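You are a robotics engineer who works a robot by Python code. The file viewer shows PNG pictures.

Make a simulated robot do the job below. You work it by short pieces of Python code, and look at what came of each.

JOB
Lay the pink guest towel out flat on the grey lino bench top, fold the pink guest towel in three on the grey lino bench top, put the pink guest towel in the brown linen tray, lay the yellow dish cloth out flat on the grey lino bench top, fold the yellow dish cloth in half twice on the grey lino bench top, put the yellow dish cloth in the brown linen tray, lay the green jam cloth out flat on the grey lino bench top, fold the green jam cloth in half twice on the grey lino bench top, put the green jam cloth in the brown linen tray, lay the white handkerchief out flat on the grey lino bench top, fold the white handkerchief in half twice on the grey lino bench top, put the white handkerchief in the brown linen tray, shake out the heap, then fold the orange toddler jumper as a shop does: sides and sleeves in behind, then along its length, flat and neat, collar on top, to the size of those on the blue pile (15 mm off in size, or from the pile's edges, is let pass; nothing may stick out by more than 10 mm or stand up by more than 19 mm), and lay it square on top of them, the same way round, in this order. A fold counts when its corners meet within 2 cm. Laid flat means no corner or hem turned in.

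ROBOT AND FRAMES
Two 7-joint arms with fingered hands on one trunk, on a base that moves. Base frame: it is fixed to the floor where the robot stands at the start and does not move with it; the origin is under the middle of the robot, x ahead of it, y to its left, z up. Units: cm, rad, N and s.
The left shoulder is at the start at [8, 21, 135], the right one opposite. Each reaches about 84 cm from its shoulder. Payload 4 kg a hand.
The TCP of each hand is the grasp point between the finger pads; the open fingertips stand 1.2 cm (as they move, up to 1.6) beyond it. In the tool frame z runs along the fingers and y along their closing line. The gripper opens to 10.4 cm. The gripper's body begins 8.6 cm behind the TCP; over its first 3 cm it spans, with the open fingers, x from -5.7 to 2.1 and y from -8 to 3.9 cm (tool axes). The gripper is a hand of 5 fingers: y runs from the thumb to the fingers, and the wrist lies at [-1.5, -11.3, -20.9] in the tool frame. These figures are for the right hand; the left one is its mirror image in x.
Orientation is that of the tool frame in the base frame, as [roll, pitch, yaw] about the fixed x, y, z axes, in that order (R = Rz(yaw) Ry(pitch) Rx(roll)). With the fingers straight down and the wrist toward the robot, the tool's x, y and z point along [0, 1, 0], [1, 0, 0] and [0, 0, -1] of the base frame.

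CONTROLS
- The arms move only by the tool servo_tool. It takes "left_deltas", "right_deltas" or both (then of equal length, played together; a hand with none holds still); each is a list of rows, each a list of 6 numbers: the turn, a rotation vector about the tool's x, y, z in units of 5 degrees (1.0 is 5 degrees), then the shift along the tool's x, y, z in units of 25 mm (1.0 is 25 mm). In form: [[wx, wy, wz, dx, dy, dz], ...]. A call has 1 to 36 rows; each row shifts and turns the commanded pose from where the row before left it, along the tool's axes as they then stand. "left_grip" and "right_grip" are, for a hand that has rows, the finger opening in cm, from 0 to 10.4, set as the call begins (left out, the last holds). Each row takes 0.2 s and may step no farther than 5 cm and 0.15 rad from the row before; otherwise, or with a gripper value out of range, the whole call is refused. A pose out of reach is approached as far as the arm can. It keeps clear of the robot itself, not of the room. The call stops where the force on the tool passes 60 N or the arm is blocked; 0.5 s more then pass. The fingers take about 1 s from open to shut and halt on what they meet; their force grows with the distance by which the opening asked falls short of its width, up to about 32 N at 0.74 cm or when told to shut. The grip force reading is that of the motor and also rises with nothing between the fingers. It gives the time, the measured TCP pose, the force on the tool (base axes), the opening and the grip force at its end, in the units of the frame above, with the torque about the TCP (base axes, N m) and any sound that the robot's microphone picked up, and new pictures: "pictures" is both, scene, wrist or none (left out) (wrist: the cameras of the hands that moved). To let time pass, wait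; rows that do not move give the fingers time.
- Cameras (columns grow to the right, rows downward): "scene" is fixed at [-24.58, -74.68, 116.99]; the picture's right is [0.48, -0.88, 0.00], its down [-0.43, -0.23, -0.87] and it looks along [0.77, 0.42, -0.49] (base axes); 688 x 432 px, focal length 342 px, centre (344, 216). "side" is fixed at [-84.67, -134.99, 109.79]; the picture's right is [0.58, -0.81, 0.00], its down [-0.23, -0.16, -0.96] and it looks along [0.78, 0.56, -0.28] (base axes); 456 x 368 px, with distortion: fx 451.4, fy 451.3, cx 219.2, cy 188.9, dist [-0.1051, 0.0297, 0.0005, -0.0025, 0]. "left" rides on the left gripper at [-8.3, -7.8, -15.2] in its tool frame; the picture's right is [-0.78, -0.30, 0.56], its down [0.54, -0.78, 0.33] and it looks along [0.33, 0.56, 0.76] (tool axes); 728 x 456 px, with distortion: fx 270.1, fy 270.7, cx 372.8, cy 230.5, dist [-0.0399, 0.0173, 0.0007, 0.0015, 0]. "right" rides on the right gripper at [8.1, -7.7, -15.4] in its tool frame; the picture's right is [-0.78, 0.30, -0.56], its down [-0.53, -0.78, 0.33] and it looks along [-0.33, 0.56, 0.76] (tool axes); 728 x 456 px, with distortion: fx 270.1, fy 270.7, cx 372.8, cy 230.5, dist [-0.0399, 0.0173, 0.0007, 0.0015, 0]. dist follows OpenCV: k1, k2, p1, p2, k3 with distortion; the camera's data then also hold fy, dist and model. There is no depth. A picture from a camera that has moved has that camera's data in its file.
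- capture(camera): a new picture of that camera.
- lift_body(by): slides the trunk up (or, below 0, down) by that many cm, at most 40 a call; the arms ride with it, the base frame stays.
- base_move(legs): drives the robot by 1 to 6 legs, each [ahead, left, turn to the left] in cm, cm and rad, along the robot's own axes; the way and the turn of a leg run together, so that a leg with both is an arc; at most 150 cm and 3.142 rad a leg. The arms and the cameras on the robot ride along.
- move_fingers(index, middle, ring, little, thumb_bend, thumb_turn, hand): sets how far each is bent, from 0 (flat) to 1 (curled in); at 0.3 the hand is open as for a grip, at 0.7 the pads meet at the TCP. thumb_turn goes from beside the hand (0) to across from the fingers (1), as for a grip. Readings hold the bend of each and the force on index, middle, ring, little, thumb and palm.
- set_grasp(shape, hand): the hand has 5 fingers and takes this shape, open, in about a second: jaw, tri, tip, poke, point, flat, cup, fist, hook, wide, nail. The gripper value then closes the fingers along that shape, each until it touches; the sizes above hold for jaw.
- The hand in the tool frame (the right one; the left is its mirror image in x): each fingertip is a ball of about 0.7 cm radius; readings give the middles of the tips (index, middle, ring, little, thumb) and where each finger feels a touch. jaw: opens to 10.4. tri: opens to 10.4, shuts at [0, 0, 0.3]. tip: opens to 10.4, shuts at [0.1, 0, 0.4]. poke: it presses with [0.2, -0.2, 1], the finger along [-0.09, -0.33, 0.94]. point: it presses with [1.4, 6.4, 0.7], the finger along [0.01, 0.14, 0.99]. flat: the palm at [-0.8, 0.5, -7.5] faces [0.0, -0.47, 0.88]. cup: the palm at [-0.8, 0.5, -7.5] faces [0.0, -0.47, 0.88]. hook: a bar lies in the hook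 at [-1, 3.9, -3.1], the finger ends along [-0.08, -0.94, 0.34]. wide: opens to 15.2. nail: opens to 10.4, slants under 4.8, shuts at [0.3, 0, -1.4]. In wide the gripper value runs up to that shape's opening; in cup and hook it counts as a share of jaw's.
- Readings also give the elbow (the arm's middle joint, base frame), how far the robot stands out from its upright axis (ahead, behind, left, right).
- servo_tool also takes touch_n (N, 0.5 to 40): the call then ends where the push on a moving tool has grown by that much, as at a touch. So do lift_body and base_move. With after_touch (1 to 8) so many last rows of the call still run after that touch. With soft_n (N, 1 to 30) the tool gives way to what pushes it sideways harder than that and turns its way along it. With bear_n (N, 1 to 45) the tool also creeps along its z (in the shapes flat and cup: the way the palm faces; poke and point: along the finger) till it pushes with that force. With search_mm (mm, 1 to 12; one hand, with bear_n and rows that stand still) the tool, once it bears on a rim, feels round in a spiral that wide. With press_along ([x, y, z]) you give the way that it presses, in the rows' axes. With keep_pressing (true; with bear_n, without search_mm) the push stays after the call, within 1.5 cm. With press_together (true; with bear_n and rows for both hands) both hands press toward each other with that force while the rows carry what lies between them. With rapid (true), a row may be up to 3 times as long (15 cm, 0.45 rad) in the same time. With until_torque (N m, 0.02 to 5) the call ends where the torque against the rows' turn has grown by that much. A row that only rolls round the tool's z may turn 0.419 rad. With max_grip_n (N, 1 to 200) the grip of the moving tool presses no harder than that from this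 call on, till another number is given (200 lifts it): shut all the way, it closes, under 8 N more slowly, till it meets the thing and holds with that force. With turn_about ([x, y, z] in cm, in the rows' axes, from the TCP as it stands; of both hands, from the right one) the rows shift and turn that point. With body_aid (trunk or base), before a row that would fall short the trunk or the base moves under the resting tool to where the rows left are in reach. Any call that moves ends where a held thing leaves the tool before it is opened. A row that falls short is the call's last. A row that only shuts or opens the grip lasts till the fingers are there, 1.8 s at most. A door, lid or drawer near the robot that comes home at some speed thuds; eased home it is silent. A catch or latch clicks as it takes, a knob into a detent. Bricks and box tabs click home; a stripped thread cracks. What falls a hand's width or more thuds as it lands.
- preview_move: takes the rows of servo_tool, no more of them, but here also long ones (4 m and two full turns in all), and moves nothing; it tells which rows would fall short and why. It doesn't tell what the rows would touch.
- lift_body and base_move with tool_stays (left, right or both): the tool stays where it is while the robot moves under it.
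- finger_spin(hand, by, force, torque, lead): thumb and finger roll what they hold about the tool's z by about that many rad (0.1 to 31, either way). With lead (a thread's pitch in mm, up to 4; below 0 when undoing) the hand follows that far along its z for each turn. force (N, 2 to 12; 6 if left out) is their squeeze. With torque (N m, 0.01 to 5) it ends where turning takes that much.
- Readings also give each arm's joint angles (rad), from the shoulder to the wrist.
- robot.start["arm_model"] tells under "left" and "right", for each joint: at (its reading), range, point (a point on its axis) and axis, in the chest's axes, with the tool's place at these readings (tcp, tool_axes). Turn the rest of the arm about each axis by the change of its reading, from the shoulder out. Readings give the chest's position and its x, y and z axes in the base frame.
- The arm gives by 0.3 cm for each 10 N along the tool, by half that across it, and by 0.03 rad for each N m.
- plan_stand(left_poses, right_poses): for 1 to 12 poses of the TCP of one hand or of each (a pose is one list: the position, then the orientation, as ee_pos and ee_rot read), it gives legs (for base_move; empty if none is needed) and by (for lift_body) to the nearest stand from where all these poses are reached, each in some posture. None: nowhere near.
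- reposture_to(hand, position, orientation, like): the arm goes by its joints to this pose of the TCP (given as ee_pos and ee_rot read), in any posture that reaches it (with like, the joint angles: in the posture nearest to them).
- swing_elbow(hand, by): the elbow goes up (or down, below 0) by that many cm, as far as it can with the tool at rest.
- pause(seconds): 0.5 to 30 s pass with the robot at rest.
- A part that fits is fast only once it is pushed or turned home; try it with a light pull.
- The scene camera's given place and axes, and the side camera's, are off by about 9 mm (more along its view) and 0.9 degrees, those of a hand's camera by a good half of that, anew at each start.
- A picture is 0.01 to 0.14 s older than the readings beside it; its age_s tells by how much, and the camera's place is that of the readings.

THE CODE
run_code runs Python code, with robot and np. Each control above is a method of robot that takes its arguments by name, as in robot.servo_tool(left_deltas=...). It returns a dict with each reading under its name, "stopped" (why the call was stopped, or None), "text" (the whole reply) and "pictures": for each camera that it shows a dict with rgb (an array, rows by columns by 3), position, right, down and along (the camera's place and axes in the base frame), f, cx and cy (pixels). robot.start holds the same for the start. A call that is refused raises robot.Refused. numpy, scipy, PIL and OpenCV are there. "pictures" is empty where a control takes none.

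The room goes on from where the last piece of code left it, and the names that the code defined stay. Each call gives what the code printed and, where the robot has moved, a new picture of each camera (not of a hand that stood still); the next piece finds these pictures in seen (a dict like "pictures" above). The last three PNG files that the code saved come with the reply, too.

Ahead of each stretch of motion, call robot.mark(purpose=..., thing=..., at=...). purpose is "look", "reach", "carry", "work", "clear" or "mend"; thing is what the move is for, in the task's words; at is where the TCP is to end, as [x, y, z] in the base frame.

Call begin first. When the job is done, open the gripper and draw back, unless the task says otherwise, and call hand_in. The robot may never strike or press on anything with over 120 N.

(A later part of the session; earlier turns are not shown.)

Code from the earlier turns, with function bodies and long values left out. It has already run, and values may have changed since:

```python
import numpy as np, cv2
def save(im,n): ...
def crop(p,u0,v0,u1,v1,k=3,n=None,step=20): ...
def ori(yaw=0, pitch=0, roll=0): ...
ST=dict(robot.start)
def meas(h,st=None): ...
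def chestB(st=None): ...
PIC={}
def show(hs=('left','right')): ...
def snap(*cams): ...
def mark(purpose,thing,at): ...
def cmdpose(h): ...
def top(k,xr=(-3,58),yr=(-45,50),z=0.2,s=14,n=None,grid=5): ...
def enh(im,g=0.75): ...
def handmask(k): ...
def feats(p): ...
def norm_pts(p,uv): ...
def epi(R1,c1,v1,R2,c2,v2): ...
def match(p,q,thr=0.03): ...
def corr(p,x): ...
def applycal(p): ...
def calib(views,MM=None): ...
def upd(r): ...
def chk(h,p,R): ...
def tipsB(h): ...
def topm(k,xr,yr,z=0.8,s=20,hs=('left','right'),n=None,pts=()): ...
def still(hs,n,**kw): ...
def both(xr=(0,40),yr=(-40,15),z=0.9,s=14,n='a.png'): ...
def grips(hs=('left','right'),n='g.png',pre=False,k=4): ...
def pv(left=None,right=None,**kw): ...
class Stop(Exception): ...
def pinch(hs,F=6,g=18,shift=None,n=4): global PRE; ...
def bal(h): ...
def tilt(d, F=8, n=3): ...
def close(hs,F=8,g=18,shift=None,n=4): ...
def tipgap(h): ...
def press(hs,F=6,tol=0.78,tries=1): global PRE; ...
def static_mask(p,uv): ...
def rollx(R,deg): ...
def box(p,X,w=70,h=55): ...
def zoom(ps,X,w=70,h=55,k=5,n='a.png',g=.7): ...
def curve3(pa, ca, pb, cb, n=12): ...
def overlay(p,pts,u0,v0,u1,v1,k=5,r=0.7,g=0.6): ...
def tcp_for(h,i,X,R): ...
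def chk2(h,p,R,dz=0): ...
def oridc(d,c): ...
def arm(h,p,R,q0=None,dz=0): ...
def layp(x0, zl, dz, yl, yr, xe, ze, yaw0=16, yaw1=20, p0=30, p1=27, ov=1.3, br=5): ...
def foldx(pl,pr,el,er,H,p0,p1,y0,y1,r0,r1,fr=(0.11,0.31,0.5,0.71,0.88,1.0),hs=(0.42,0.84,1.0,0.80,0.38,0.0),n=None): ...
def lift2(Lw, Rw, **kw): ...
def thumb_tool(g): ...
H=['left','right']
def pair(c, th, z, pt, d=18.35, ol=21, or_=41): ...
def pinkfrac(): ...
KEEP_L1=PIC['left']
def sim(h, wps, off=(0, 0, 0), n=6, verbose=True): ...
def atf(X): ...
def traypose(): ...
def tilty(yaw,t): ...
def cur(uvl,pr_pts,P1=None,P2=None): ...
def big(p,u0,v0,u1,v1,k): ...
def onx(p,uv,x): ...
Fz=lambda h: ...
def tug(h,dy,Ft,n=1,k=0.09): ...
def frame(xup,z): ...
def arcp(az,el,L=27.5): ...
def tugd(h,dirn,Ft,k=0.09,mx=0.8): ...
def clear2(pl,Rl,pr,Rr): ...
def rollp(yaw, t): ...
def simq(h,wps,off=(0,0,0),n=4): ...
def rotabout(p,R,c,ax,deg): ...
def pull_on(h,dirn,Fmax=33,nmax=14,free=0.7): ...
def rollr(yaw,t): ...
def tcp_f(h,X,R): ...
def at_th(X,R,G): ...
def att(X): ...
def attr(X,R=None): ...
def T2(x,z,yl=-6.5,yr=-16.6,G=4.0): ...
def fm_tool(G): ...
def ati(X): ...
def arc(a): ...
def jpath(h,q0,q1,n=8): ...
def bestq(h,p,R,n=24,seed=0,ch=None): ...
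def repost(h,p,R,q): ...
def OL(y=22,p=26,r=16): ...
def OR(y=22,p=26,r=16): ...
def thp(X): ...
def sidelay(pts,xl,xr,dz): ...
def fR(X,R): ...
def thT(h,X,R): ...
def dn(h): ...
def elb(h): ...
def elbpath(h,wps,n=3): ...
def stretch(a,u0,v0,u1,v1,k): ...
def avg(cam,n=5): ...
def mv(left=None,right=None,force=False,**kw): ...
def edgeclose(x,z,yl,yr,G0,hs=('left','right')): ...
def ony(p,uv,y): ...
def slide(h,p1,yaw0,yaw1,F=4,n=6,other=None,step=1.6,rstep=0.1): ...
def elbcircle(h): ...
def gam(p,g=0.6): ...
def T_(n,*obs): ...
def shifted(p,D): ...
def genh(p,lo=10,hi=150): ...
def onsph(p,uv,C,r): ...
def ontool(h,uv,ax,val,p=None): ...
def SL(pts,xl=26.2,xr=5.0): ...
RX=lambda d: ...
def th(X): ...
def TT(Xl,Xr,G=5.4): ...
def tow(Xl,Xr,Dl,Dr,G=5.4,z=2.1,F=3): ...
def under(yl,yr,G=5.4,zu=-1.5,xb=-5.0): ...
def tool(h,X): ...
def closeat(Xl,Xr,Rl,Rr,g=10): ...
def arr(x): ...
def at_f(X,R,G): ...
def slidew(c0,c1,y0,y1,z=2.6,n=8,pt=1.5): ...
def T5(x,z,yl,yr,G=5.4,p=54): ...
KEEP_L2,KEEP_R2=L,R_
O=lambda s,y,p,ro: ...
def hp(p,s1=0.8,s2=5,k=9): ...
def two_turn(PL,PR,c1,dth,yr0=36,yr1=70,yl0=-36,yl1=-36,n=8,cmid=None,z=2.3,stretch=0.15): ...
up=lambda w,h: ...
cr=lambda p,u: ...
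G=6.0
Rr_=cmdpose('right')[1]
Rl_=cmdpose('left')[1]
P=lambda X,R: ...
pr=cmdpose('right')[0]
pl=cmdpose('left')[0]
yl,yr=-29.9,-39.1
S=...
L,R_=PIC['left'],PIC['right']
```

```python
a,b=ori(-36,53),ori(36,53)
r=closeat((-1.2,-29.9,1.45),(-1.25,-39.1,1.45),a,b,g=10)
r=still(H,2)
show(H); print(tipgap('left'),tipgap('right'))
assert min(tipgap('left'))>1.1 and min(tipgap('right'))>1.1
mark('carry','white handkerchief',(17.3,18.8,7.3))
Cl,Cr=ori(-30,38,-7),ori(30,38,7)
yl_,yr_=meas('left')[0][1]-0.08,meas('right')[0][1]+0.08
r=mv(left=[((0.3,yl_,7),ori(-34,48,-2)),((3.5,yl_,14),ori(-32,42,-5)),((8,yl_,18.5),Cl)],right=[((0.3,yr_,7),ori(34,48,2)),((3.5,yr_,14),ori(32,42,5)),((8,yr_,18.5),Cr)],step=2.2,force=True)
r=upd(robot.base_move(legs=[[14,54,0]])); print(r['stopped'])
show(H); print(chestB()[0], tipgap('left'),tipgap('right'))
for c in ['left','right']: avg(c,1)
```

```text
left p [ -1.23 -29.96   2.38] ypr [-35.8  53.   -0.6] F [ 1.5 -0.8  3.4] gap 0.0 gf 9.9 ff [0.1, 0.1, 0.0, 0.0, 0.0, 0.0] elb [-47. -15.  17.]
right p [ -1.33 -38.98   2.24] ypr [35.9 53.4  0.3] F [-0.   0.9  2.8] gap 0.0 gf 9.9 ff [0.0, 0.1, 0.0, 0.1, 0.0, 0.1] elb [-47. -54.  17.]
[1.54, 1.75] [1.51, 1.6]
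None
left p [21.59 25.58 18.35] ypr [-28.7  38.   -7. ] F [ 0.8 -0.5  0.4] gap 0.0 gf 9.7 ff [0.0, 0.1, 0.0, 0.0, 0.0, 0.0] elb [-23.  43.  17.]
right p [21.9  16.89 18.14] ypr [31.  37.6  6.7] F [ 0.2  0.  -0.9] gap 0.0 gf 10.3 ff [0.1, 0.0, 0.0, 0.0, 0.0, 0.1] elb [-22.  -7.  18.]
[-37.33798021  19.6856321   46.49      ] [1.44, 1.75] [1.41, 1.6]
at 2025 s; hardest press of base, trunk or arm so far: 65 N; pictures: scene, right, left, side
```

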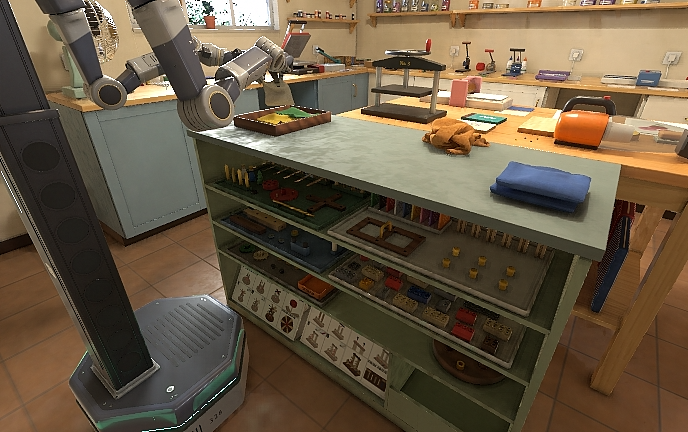

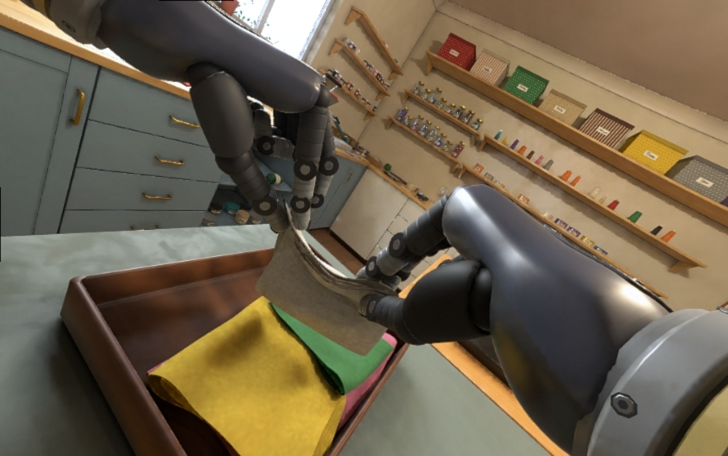

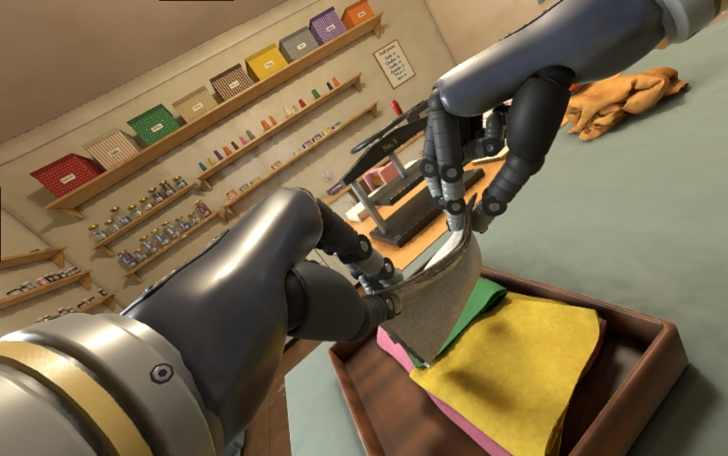

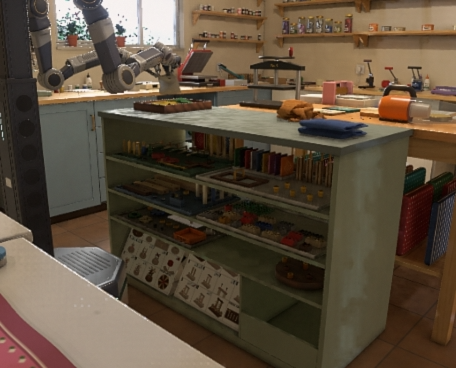

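```python
for c in ['left','right']: avg(c,2)
L,R_=PIC['left'],PIC['right']
save(np.hstack([arr(crop(L,350,220,640,456,3)),arr(crop(R_,120,220,410,456,3))]),'b1.png')
T_('hemL',(L,(430,363)),(R_,(256,288))); T_('hemR',(L,(482,265)),(R_,(364,355)))
T_('yelFL',(L,(410,375)),(R_,(262,297))); T_('grNR',(L,(507,292)),(R_,(345,394)))
both((10,34),(6,34),z=4.3,s=28,n='a1.png')
```

```text
hemL [22.8 25.9  9.3] [0.05, 0.05]
hemR [26.5 14.8  9.6] [0.1, 0.1]
yelFL [27.8 27.7  4.7] [0.27, 0.27]
grNR [26.5 13.9  4.8] [0.16, 0.16]
at 2025 s; hardest press of base, trunk or arm so far: 65 N; pictures: b1.png, a1.png
```

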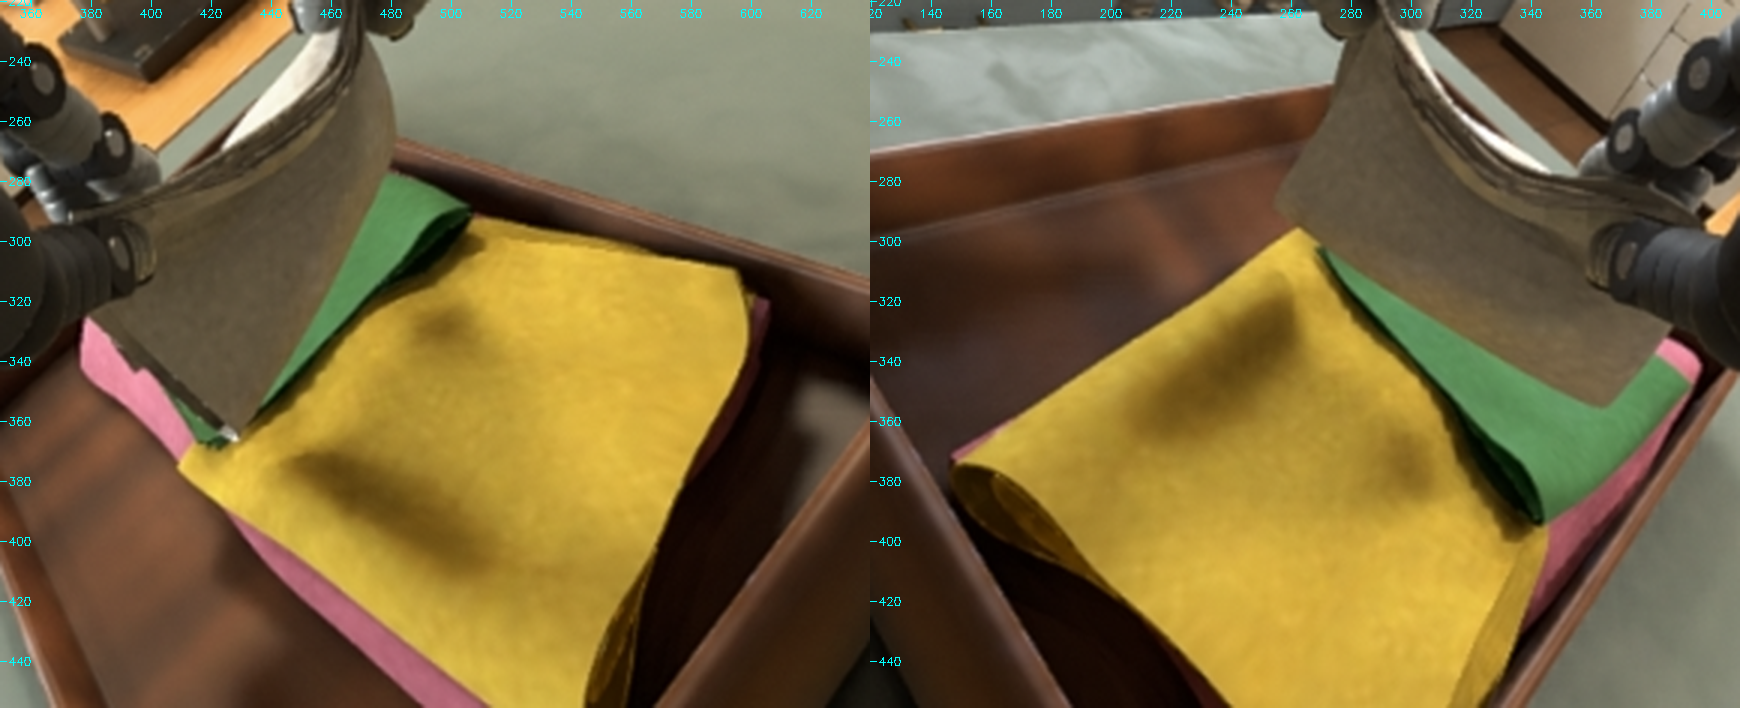

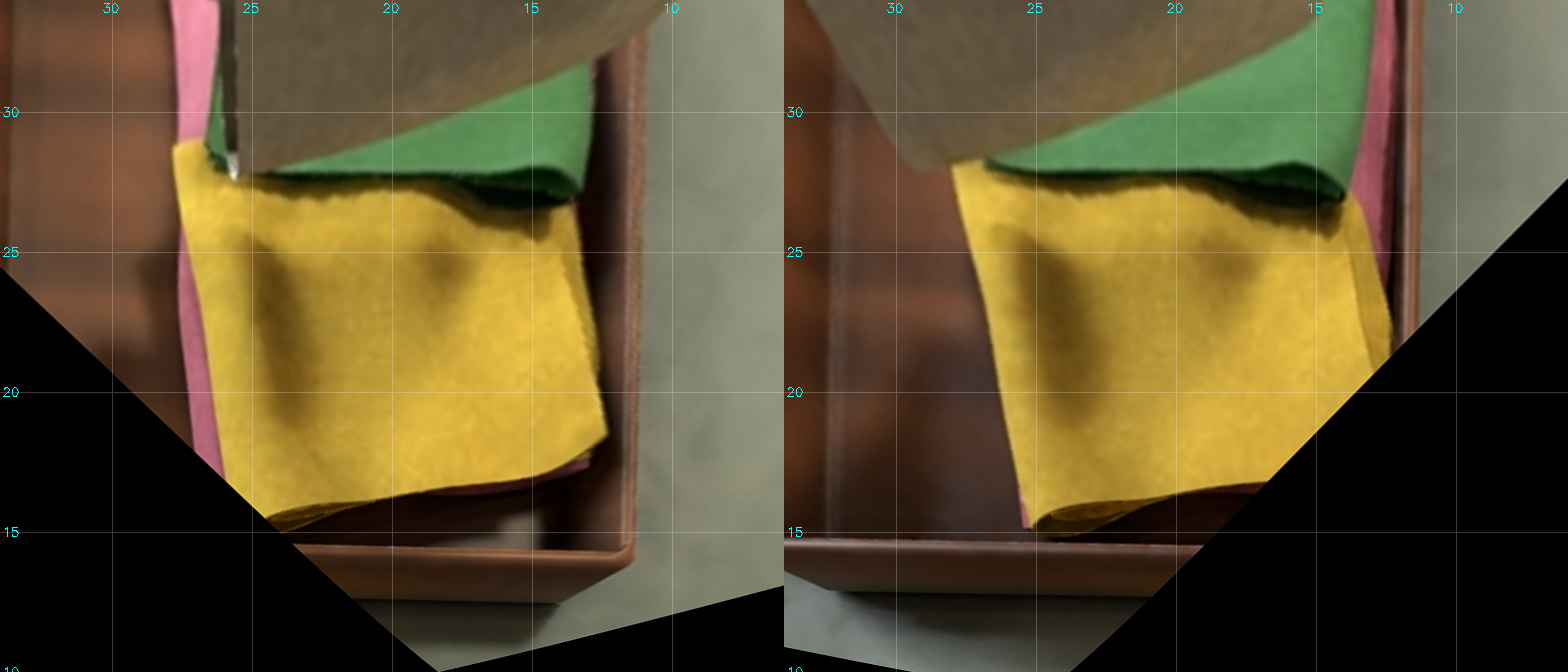

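```python
pl,pr=cmdpose('left')[0],cmdpose('right')[0]
yl_,yr_=23.25,14.6
Cl,Cr=ori(-30,38,-7),ori(30,38,7); El,Er=ori(-28,27,-9),ori(28,27,9); Ml,Mr=ori(-29,33,-8),ori(29,33,8)
pts=[(25.3,16.5,Cl,Cr),(26.2,13.9,Cl,Cr),(24.0,13.0,Cl,Cr),(21.7,11.6,Cl,Cr),(19.6,9.7,Ml,Mr),(18.4,8.0,El,Er)]
r=mv(left=[((x,yl_,z),a) for x,z,a,b in pts],right=[((x,yr_,z),b) for x,z,a,b in pts],step=1.3,force=True)
show(H)
for c in ['left','right']: avg(c,2)
both((10,36),(6,34),z=5.0,s=28,n='a1.png')
```

```text
left p [18.38 23.11  8.08] ypr [-27.9  27.1  -9.3] F [-0.4 -1.4  0.1] gap 0.0 gf 9.6 ff [0.0, 0.1, 0.1, 0.0, 0.0, 0.0] elb [-26.  42.  17.]
right p [18.21 14.49  8.17] ypr [28.2 27.2  9. ] F [-0.4  1.9 -1.1] gap 0.0 gf 9.7 ff [0.1, 0.0, 0.0, 0.1, 0.0, 0.0] elb [-26.  -5.  17.]
at 2029 s; hardest press of base, trunk or arm so far: 65 N; pictures: scene, right, left, side, a1.png
```

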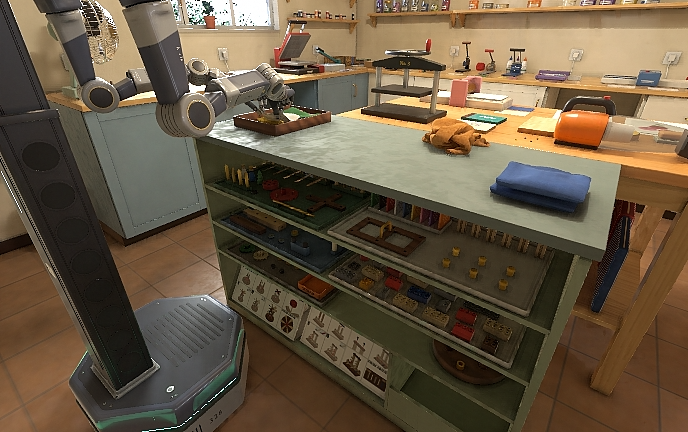

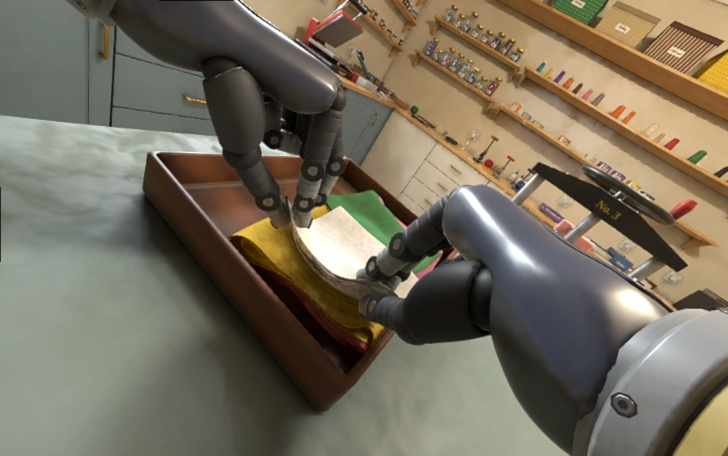

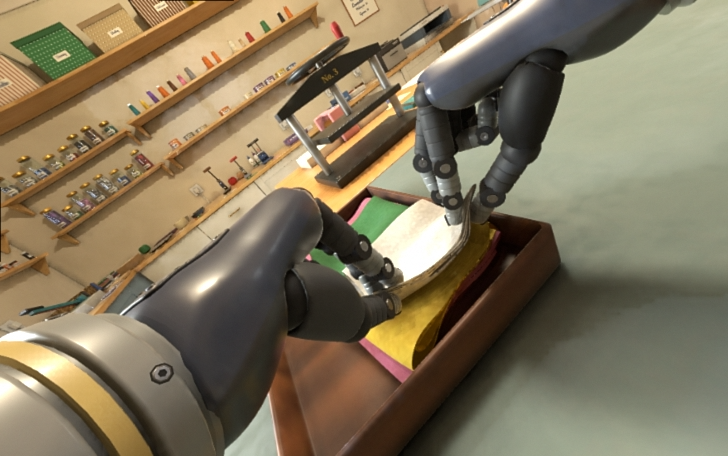

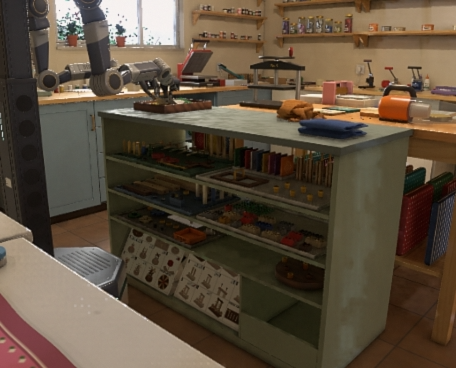

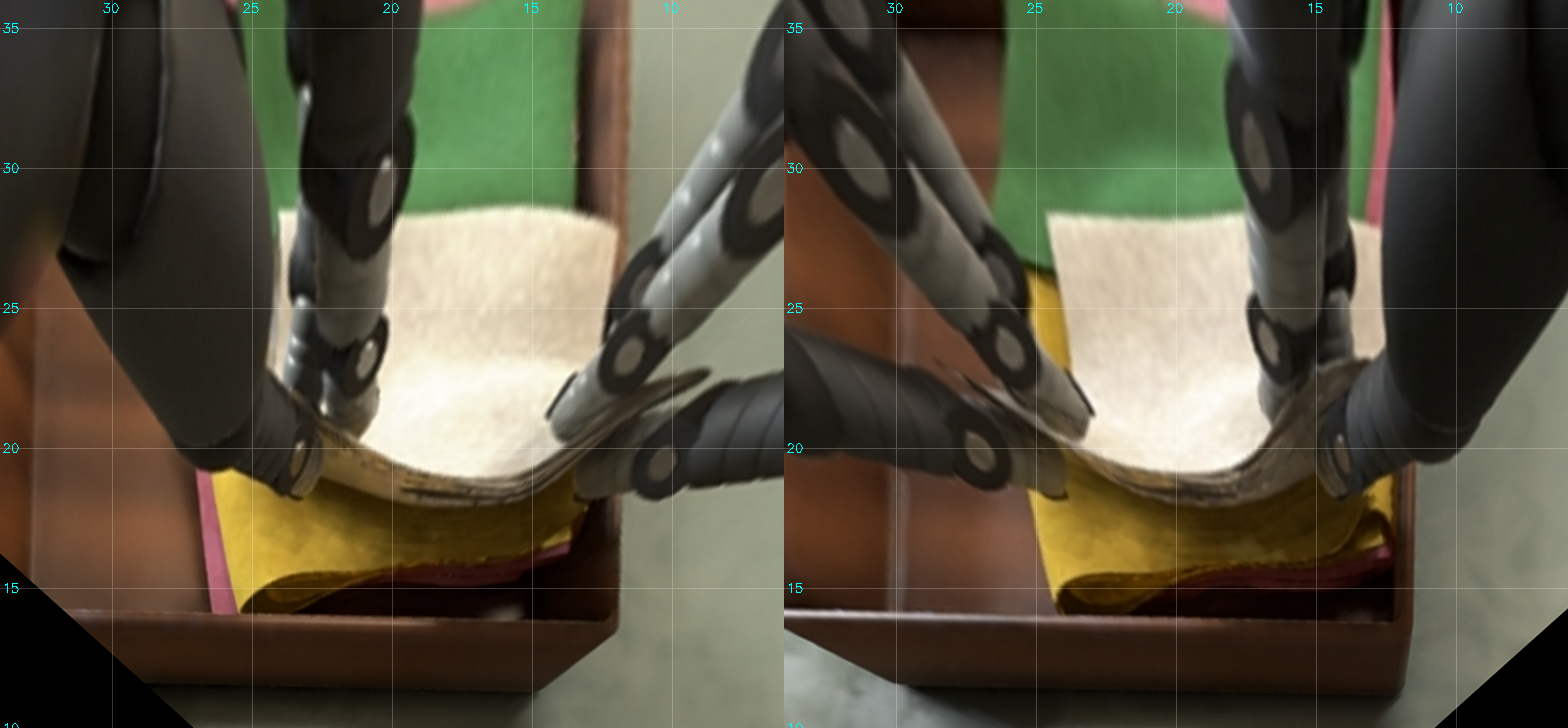

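```python
r=mv(left=[((18.0,yl_+0.35,7.3),El)],right=[((18.0,yr_+0.35,7.4),Er)],step=0.7,force=True)
mark('clear','white handkerchief',(17,19,17))
r=lift2([((17.2,yl_+1.0,8.6),El)],[((17.2,yr_-0.2,8.7),Er)],lg=5,rg=5,step=0.5,ease=False,hold=2,force=True)
r=mv(left=[((17,25.5,12),El),((20,29,18),ori(-35,14,-4))],right=[((17,13.5,12),Er),((20,9,18),ori(35,14,4))],step=2.5,force=True)
upd(robot.pause(seconds=1))
for c in ['left','right']: avg(c,3)
both((10,46),(6,38),z=4.8,s=24,n='a1.png')
```

```text
at 2034 s; hardest press of base, trunk or arm so far: 65 N; pictures: scene, right, left, side, a1.png
```

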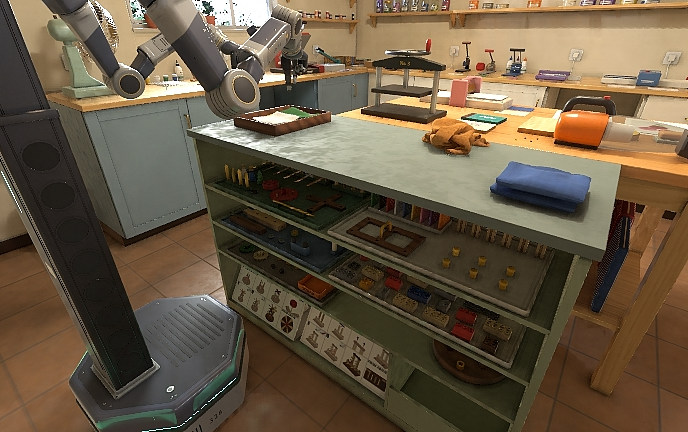

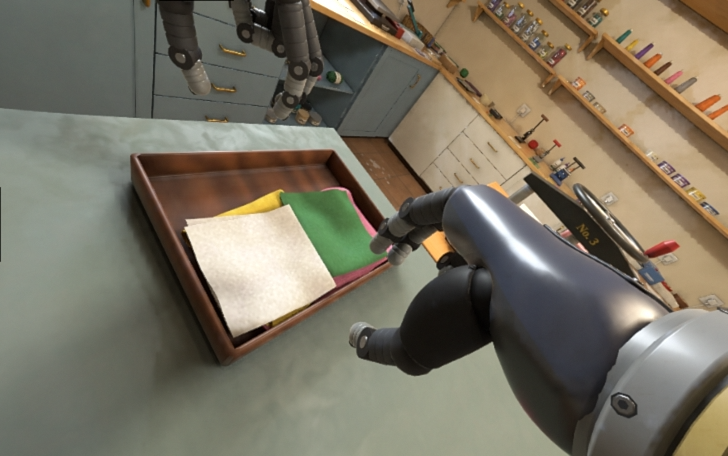

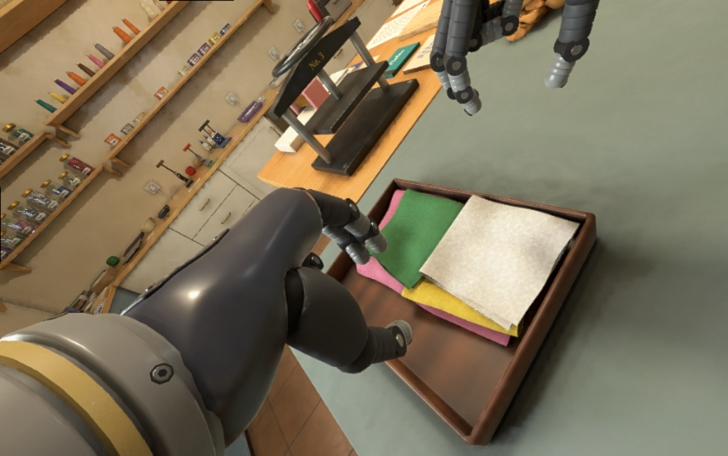

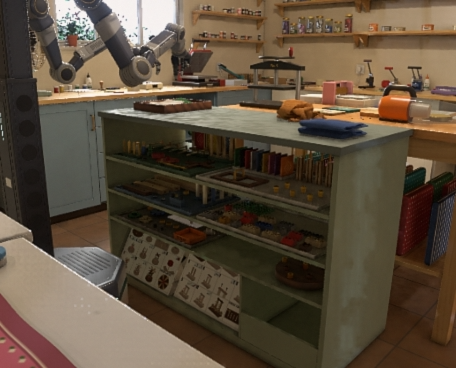

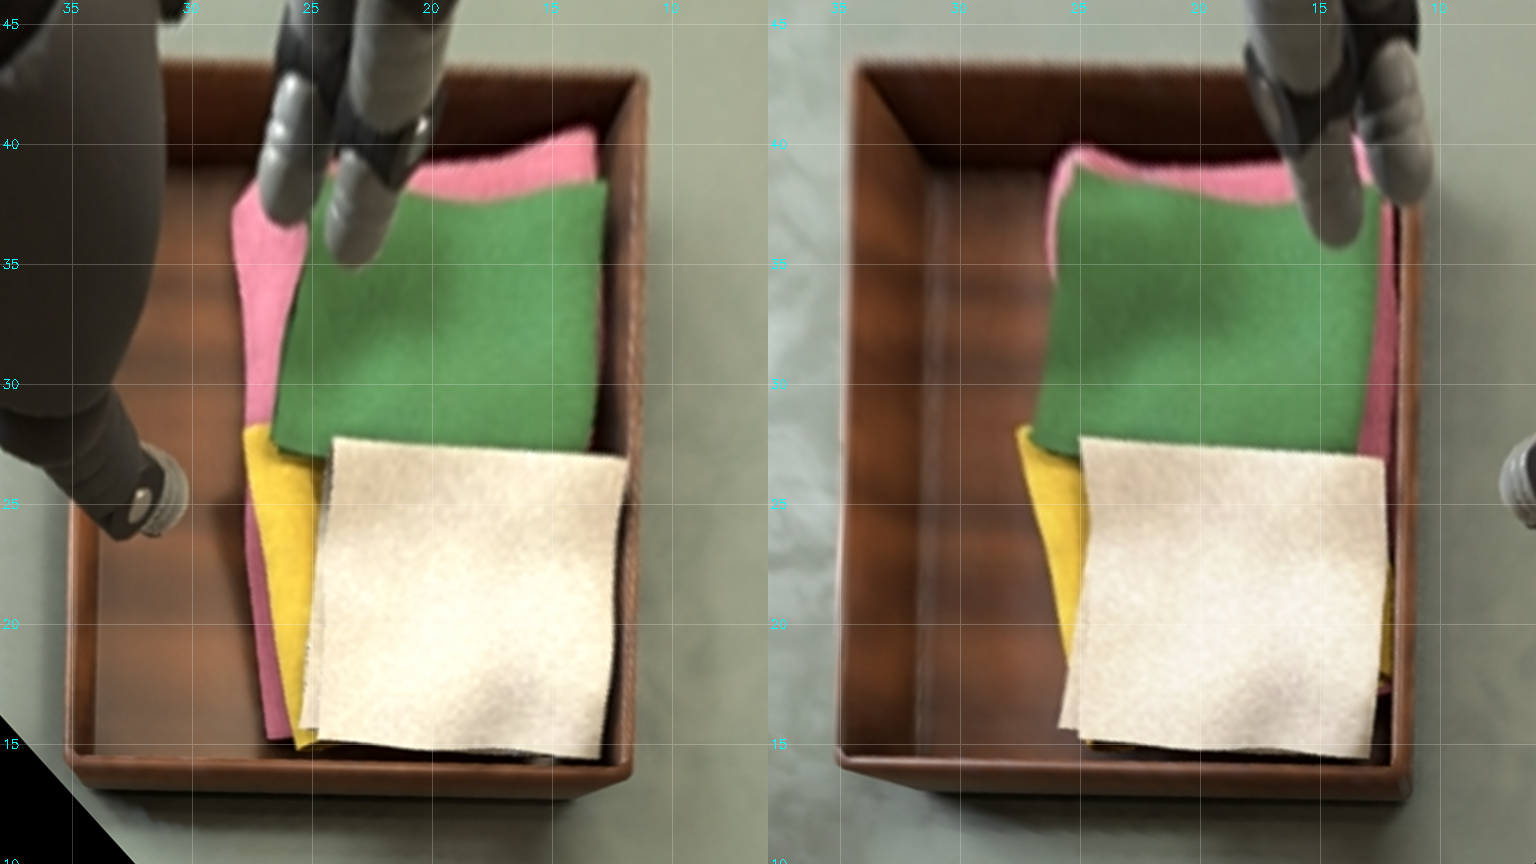

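```python
import inspect
import linecache
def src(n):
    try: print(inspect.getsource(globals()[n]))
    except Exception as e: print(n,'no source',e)
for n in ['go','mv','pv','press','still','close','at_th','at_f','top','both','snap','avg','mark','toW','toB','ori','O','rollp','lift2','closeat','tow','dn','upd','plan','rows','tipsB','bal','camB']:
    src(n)
snap('scene','side')
save(PIC['scene']['rgb'],'a1.png'); save(PIC['side']['rgb'],'b1.png')
```

```text
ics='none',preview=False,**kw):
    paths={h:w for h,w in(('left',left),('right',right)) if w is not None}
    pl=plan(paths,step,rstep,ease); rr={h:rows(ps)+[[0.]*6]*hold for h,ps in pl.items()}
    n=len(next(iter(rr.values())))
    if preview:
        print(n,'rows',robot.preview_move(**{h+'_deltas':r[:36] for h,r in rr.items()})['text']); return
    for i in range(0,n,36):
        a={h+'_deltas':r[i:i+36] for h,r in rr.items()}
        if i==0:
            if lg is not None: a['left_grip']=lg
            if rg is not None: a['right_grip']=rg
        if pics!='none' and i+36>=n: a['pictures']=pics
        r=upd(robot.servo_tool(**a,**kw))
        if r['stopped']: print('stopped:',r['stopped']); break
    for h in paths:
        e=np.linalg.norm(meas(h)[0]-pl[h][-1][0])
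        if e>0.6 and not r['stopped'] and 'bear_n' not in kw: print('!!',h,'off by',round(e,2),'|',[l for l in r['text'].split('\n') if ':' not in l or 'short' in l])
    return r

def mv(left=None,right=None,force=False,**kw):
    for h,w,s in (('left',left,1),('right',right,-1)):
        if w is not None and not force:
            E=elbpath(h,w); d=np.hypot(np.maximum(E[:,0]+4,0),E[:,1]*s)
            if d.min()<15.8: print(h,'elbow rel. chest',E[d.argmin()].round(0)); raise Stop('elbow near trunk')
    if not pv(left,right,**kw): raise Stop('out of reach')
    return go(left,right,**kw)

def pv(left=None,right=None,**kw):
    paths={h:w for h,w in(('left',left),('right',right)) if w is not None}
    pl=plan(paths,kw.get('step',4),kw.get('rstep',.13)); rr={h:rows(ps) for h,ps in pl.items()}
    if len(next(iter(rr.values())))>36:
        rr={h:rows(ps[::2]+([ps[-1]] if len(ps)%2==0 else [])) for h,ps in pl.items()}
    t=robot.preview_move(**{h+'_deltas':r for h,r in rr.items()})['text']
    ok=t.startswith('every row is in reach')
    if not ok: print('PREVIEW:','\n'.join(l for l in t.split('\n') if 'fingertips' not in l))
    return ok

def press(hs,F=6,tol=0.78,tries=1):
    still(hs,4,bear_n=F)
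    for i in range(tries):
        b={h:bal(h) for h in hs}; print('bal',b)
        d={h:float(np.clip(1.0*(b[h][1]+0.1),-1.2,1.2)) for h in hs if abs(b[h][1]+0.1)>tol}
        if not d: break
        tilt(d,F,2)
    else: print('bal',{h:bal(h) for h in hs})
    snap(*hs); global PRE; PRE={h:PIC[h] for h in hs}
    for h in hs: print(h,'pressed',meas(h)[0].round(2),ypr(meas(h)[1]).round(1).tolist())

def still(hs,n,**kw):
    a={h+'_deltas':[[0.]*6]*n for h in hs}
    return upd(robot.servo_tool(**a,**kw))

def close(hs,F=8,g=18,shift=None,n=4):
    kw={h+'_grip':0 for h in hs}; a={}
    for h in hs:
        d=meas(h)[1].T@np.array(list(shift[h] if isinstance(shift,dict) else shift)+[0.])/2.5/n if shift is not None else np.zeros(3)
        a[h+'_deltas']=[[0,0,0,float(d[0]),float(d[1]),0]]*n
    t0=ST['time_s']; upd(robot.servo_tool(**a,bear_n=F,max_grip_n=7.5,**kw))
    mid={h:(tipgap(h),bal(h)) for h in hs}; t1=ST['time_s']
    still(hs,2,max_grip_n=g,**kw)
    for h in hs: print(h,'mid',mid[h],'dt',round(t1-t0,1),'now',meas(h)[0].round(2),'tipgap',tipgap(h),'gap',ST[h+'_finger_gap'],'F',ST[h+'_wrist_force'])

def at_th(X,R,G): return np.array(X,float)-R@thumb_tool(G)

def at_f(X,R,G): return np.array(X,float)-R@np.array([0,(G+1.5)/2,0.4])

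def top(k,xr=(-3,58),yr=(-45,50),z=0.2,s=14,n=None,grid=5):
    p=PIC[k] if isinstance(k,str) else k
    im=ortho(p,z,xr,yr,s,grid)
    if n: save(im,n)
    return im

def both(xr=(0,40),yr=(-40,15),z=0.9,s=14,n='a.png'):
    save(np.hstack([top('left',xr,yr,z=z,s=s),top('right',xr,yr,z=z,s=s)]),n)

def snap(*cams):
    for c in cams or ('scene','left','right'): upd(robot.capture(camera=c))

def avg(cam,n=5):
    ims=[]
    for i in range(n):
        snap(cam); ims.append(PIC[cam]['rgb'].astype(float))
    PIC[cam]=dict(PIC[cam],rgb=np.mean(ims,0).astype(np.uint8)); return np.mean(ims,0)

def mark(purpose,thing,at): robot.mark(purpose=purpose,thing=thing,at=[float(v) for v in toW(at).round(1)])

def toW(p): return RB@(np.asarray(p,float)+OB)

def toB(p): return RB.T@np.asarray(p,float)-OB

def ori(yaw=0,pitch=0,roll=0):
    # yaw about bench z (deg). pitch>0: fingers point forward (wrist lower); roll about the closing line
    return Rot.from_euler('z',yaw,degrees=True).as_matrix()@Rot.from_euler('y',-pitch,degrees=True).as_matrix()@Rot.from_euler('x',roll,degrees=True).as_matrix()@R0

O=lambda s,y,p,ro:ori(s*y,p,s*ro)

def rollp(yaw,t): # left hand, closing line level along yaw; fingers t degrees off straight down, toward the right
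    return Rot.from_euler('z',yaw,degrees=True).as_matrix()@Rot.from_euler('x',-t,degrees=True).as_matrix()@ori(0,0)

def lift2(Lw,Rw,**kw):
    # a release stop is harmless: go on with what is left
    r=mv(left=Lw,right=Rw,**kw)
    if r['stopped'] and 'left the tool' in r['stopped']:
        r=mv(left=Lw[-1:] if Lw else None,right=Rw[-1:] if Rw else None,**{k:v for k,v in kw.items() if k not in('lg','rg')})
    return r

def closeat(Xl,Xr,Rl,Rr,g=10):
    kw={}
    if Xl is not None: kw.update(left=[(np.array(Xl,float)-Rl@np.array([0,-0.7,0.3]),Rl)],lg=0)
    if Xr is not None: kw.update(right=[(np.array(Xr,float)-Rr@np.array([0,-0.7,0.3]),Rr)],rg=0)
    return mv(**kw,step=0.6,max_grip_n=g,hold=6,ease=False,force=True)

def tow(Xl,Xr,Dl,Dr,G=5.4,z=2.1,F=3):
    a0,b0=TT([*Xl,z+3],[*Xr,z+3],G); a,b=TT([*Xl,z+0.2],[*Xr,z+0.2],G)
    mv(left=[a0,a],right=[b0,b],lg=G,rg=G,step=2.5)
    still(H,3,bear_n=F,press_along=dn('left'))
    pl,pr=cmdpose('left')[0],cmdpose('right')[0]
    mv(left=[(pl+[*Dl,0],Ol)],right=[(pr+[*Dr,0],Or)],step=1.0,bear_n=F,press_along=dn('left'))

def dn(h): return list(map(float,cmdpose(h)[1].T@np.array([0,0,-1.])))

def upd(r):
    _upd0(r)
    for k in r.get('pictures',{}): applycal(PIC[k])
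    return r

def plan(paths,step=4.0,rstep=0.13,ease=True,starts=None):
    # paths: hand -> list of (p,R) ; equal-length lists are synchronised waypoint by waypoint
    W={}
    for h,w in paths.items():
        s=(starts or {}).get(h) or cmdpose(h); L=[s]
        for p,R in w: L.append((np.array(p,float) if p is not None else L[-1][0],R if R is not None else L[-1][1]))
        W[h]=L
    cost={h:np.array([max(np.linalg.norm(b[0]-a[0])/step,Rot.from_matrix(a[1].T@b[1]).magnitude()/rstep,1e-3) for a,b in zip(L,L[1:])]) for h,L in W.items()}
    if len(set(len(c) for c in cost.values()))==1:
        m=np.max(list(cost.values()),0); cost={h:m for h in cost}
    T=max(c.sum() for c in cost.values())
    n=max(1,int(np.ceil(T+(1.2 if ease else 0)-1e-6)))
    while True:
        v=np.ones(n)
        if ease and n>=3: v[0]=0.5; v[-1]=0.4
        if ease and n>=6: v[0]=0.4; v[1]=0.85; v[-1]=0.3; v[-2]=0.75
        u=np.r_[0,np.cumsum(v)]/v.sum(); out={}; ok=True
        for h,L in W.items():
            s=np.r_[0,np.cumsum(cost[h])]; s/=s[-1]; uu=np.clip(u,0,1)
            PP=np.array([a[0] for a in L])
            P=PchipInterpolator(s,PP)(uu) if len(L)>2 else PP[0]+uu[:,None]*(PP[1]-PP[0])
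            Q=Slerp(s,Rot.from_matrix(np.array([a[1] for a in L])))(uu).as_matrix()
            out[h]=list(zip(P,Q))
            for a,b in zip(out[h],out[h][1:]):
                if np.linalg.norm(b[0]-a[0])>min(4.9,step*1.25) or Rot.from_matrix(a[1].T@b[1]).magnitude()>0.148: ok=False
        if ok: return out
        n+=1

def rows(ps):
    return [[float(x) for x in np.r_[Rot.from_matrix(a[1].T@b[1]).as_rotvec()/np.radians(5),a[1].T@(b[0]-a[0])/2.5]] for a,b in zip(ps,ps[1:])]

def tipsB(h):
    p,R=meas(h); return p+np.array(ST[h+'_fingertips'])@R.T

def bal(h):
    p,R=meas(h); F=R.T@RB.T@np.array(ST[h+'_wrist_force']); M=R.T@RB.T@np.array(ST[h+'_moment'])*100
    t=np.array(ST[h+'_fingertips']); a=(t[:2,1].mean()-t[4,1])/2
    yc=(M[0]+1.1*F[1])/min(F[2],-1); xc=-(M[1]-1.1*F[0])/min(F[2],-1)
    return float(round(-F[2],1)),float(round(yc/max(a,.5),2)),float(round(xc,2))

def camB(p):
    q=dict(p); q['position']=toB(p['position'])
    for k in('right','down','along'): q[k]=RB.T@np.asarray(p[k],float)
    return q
at 2034 s; hardest press of base, trunk or arm so far: 65 N; pictures: a1.png, b1.png
```

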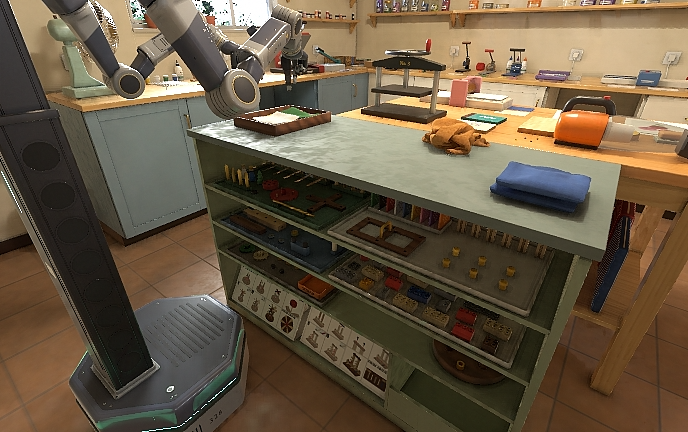

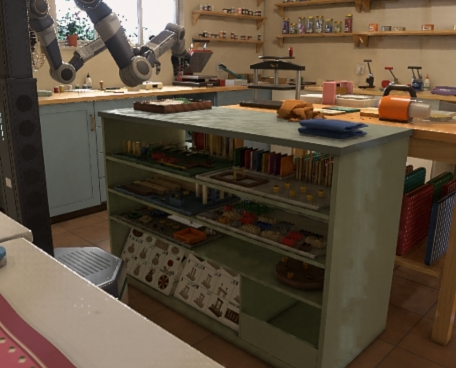

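```python
avg('scene',8)
crop(PIC['scene'],405,100,615,230,k=8,n='a1.png')
save(np.hstack([KEEP_R2['rgb'],KEEP_L2['rgb']]),'b1.png')
print(KEEP_R2['position'],KEEP_L1['position'])
save(np.hstack([top('scene',(0,54),(-90,-20),z=1,s=12),top(KEEP_R2,(0,54),(-90,-20),z=1,s=12)]),'c1.png')
show()
print(ST['text'])
```

```text
[  2.50999611 -50.7506412   30.13625209] [26.61987027 -7.06097341 32.42048569]
left p [19.86 28.93 17.99] ypr [-35.1  13.9  -3.7] F [ 0.8  0.3 -1. ] gap 5.03 gf 0.0 ff [0.0, 0.1, 0.1, 0.1, 0.0, 0.1] elb [-17.  44.  19.]
right p [19.84  9.11 18.2 ] ypr [34.7 14.3  4.5] F [ 0.5 -1.1  0.6] gap 4.93 gf 0.1 ff [0.0, 0.0, 0.0, 0.1, 0.1, 0.1] elb [-17. -10.  21.]
taken
at 2034 s; hardest press of base, trunk or arm so far: 65 N; pictures: a1.png, b1.png, c1.png
```

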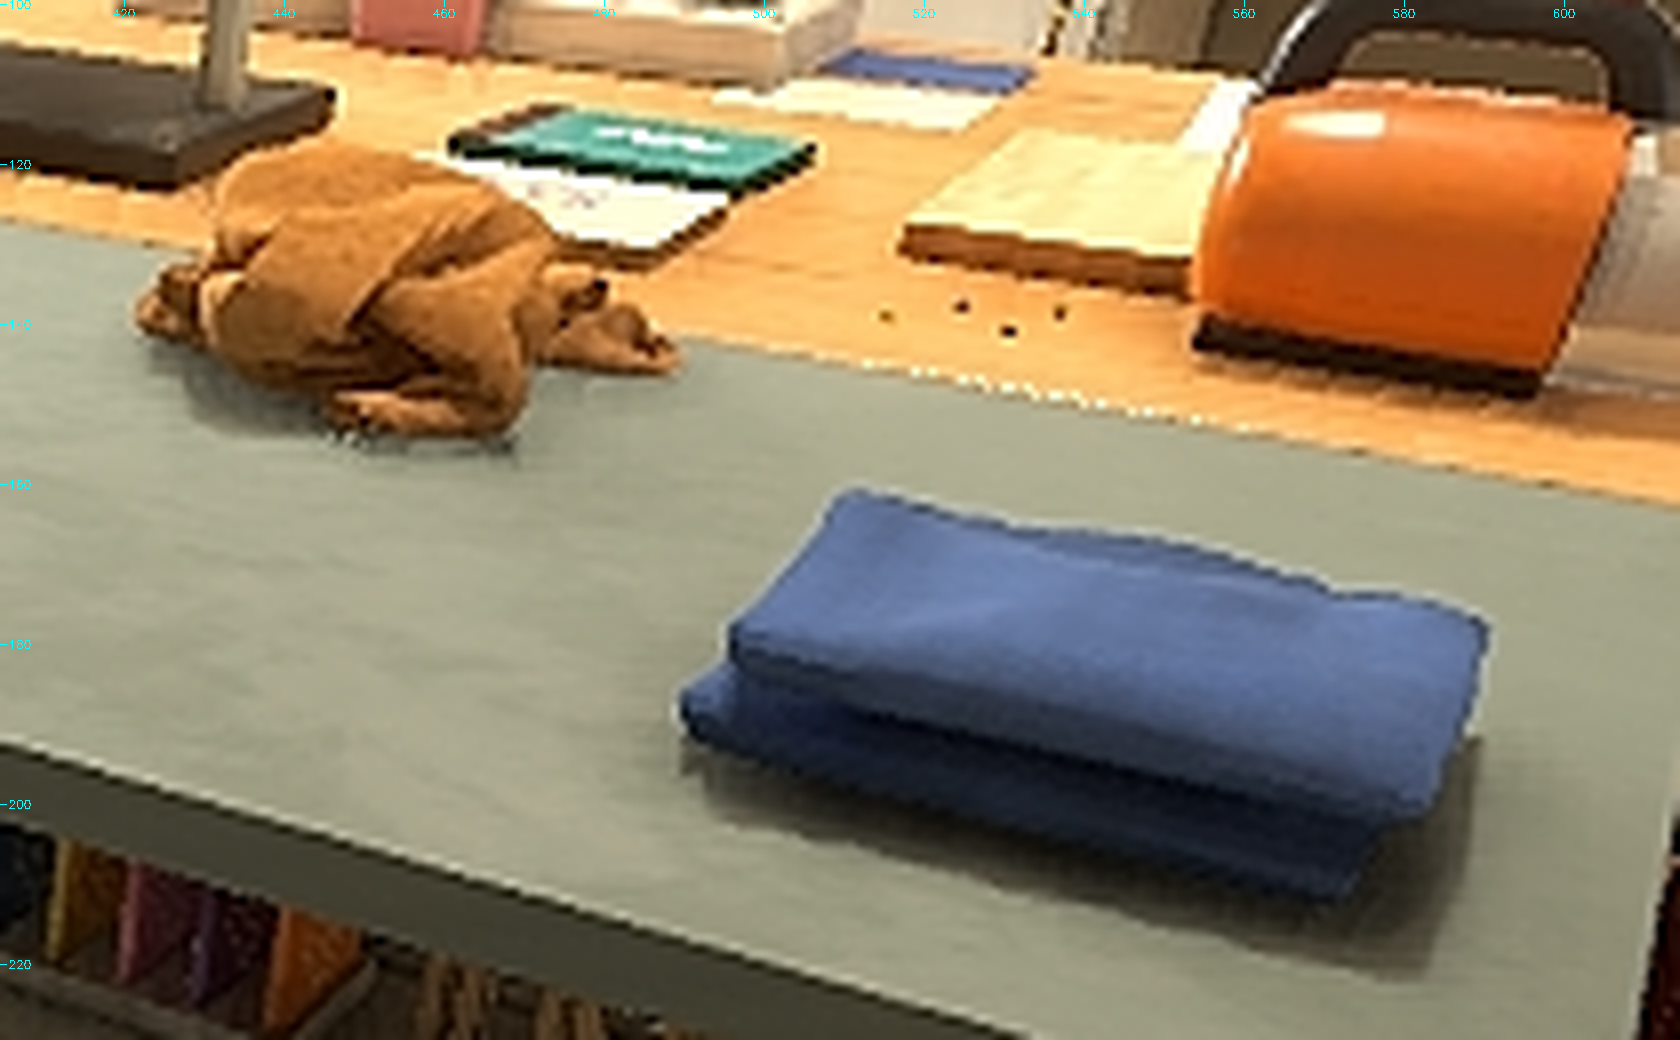

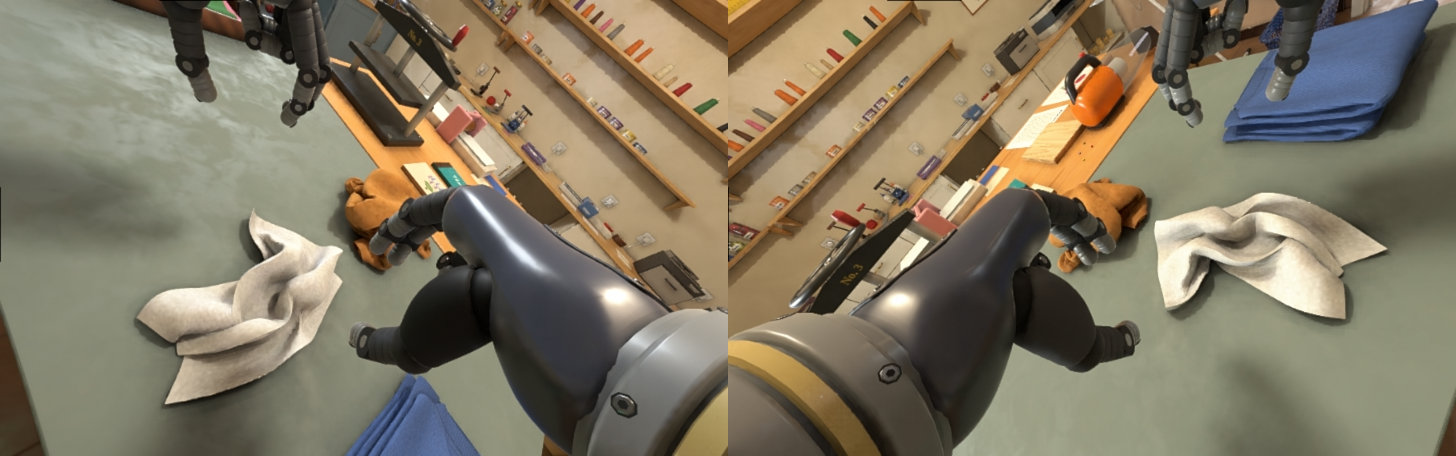

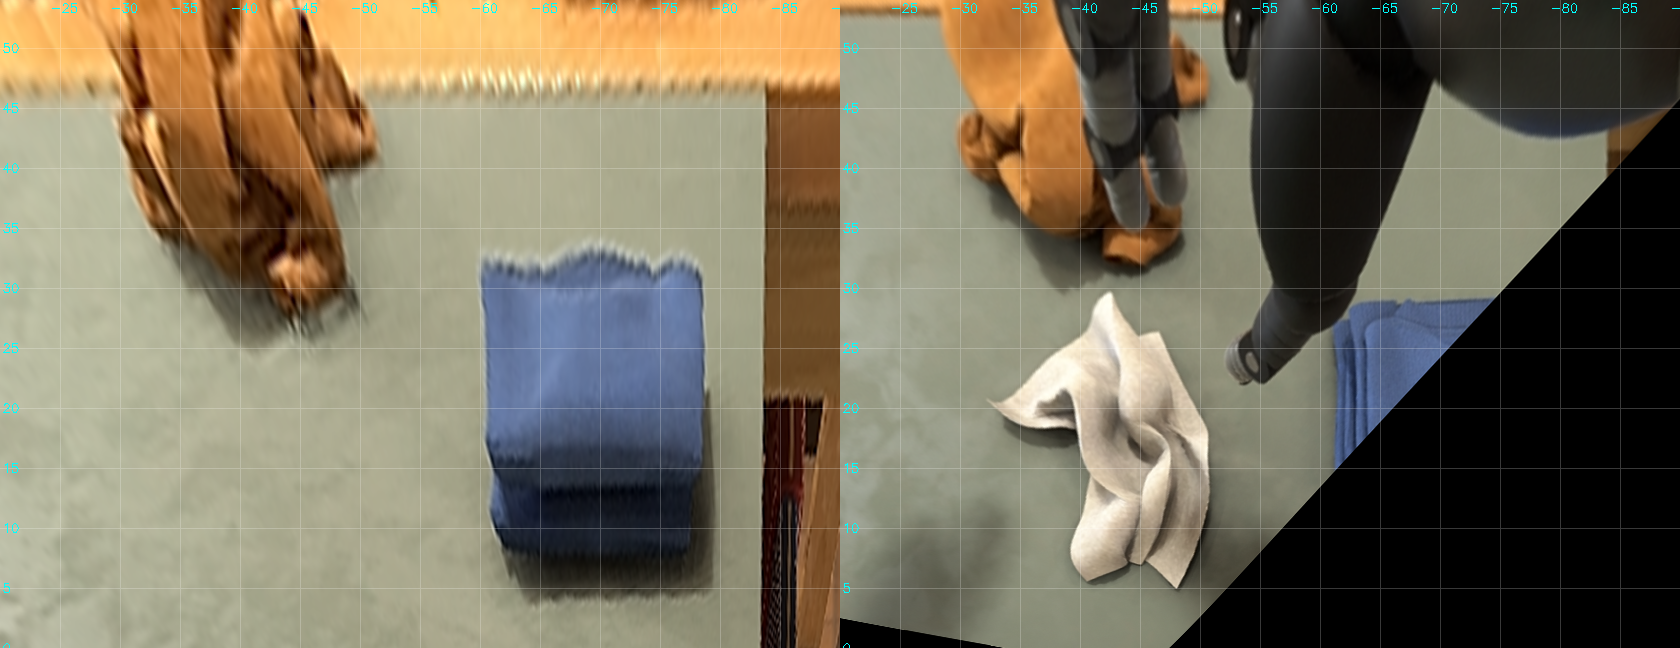

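```python
c=chestB(); print(c)
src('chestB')
```

```text
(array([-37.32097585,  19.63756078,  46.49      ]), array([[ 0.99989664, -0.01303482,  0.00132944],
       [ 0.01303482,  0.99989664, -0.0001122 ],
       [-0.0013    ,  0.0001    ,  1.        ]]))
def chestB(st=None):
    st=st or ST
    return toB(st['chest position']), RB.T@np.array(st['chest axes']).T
at 2034 s; hardest press of base, trunk or arm so far: 65 N; pictures: none, as the robot has not moved
```

```python
mark('reach','orange toddler jumper',[24,-54,18])
upd(robot.base_move(legs=[[3.0,-64.0,-0.013]]))
print(ST['stopped'],chestB()); show()
avg('left',3);avg('right',3)
save(np.hstack([PIC['left']['rgb'],PIC['right']['rgb']]),'a1.png')
both((0,56),(-88,-20),z=3,s=14,n='b1.png')
```

```text
None (array([-33.91065183, -43.66025663,  46.61      ]), array([[ 1.00004671, -0.00073126,  0.00118732],
       [ 0.00073126,  1.00004671,  0.00087765],
       [-0.0012    , -0.0009    ,  1.        ]]))
left p [ 23.5  -35.05  18.06] ypr [-35.7  13.9  -3.8] F [-0.4 -0.6  0.4] gap 5.03 gf 0.1 ff [0.0, 0.1, 0.0, 0.0, 0.1, 0.0] elb [-13. -19.  20.]
right p [ 23.07 -55.08  17.95] ypr [34.  14.2  4.3] F [ 0.7  0.1 -0.3] gap 4.93 gf 0.0 ff [0.0, 0.1, 0.0, 0.0, 0.0, 0.0] elb [-14. -74.  20.]
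at 2037 s; hardest press of base, trunk or arm so far: 65 N; pictures: scene, right, left, side, a1.png, b1.png
```

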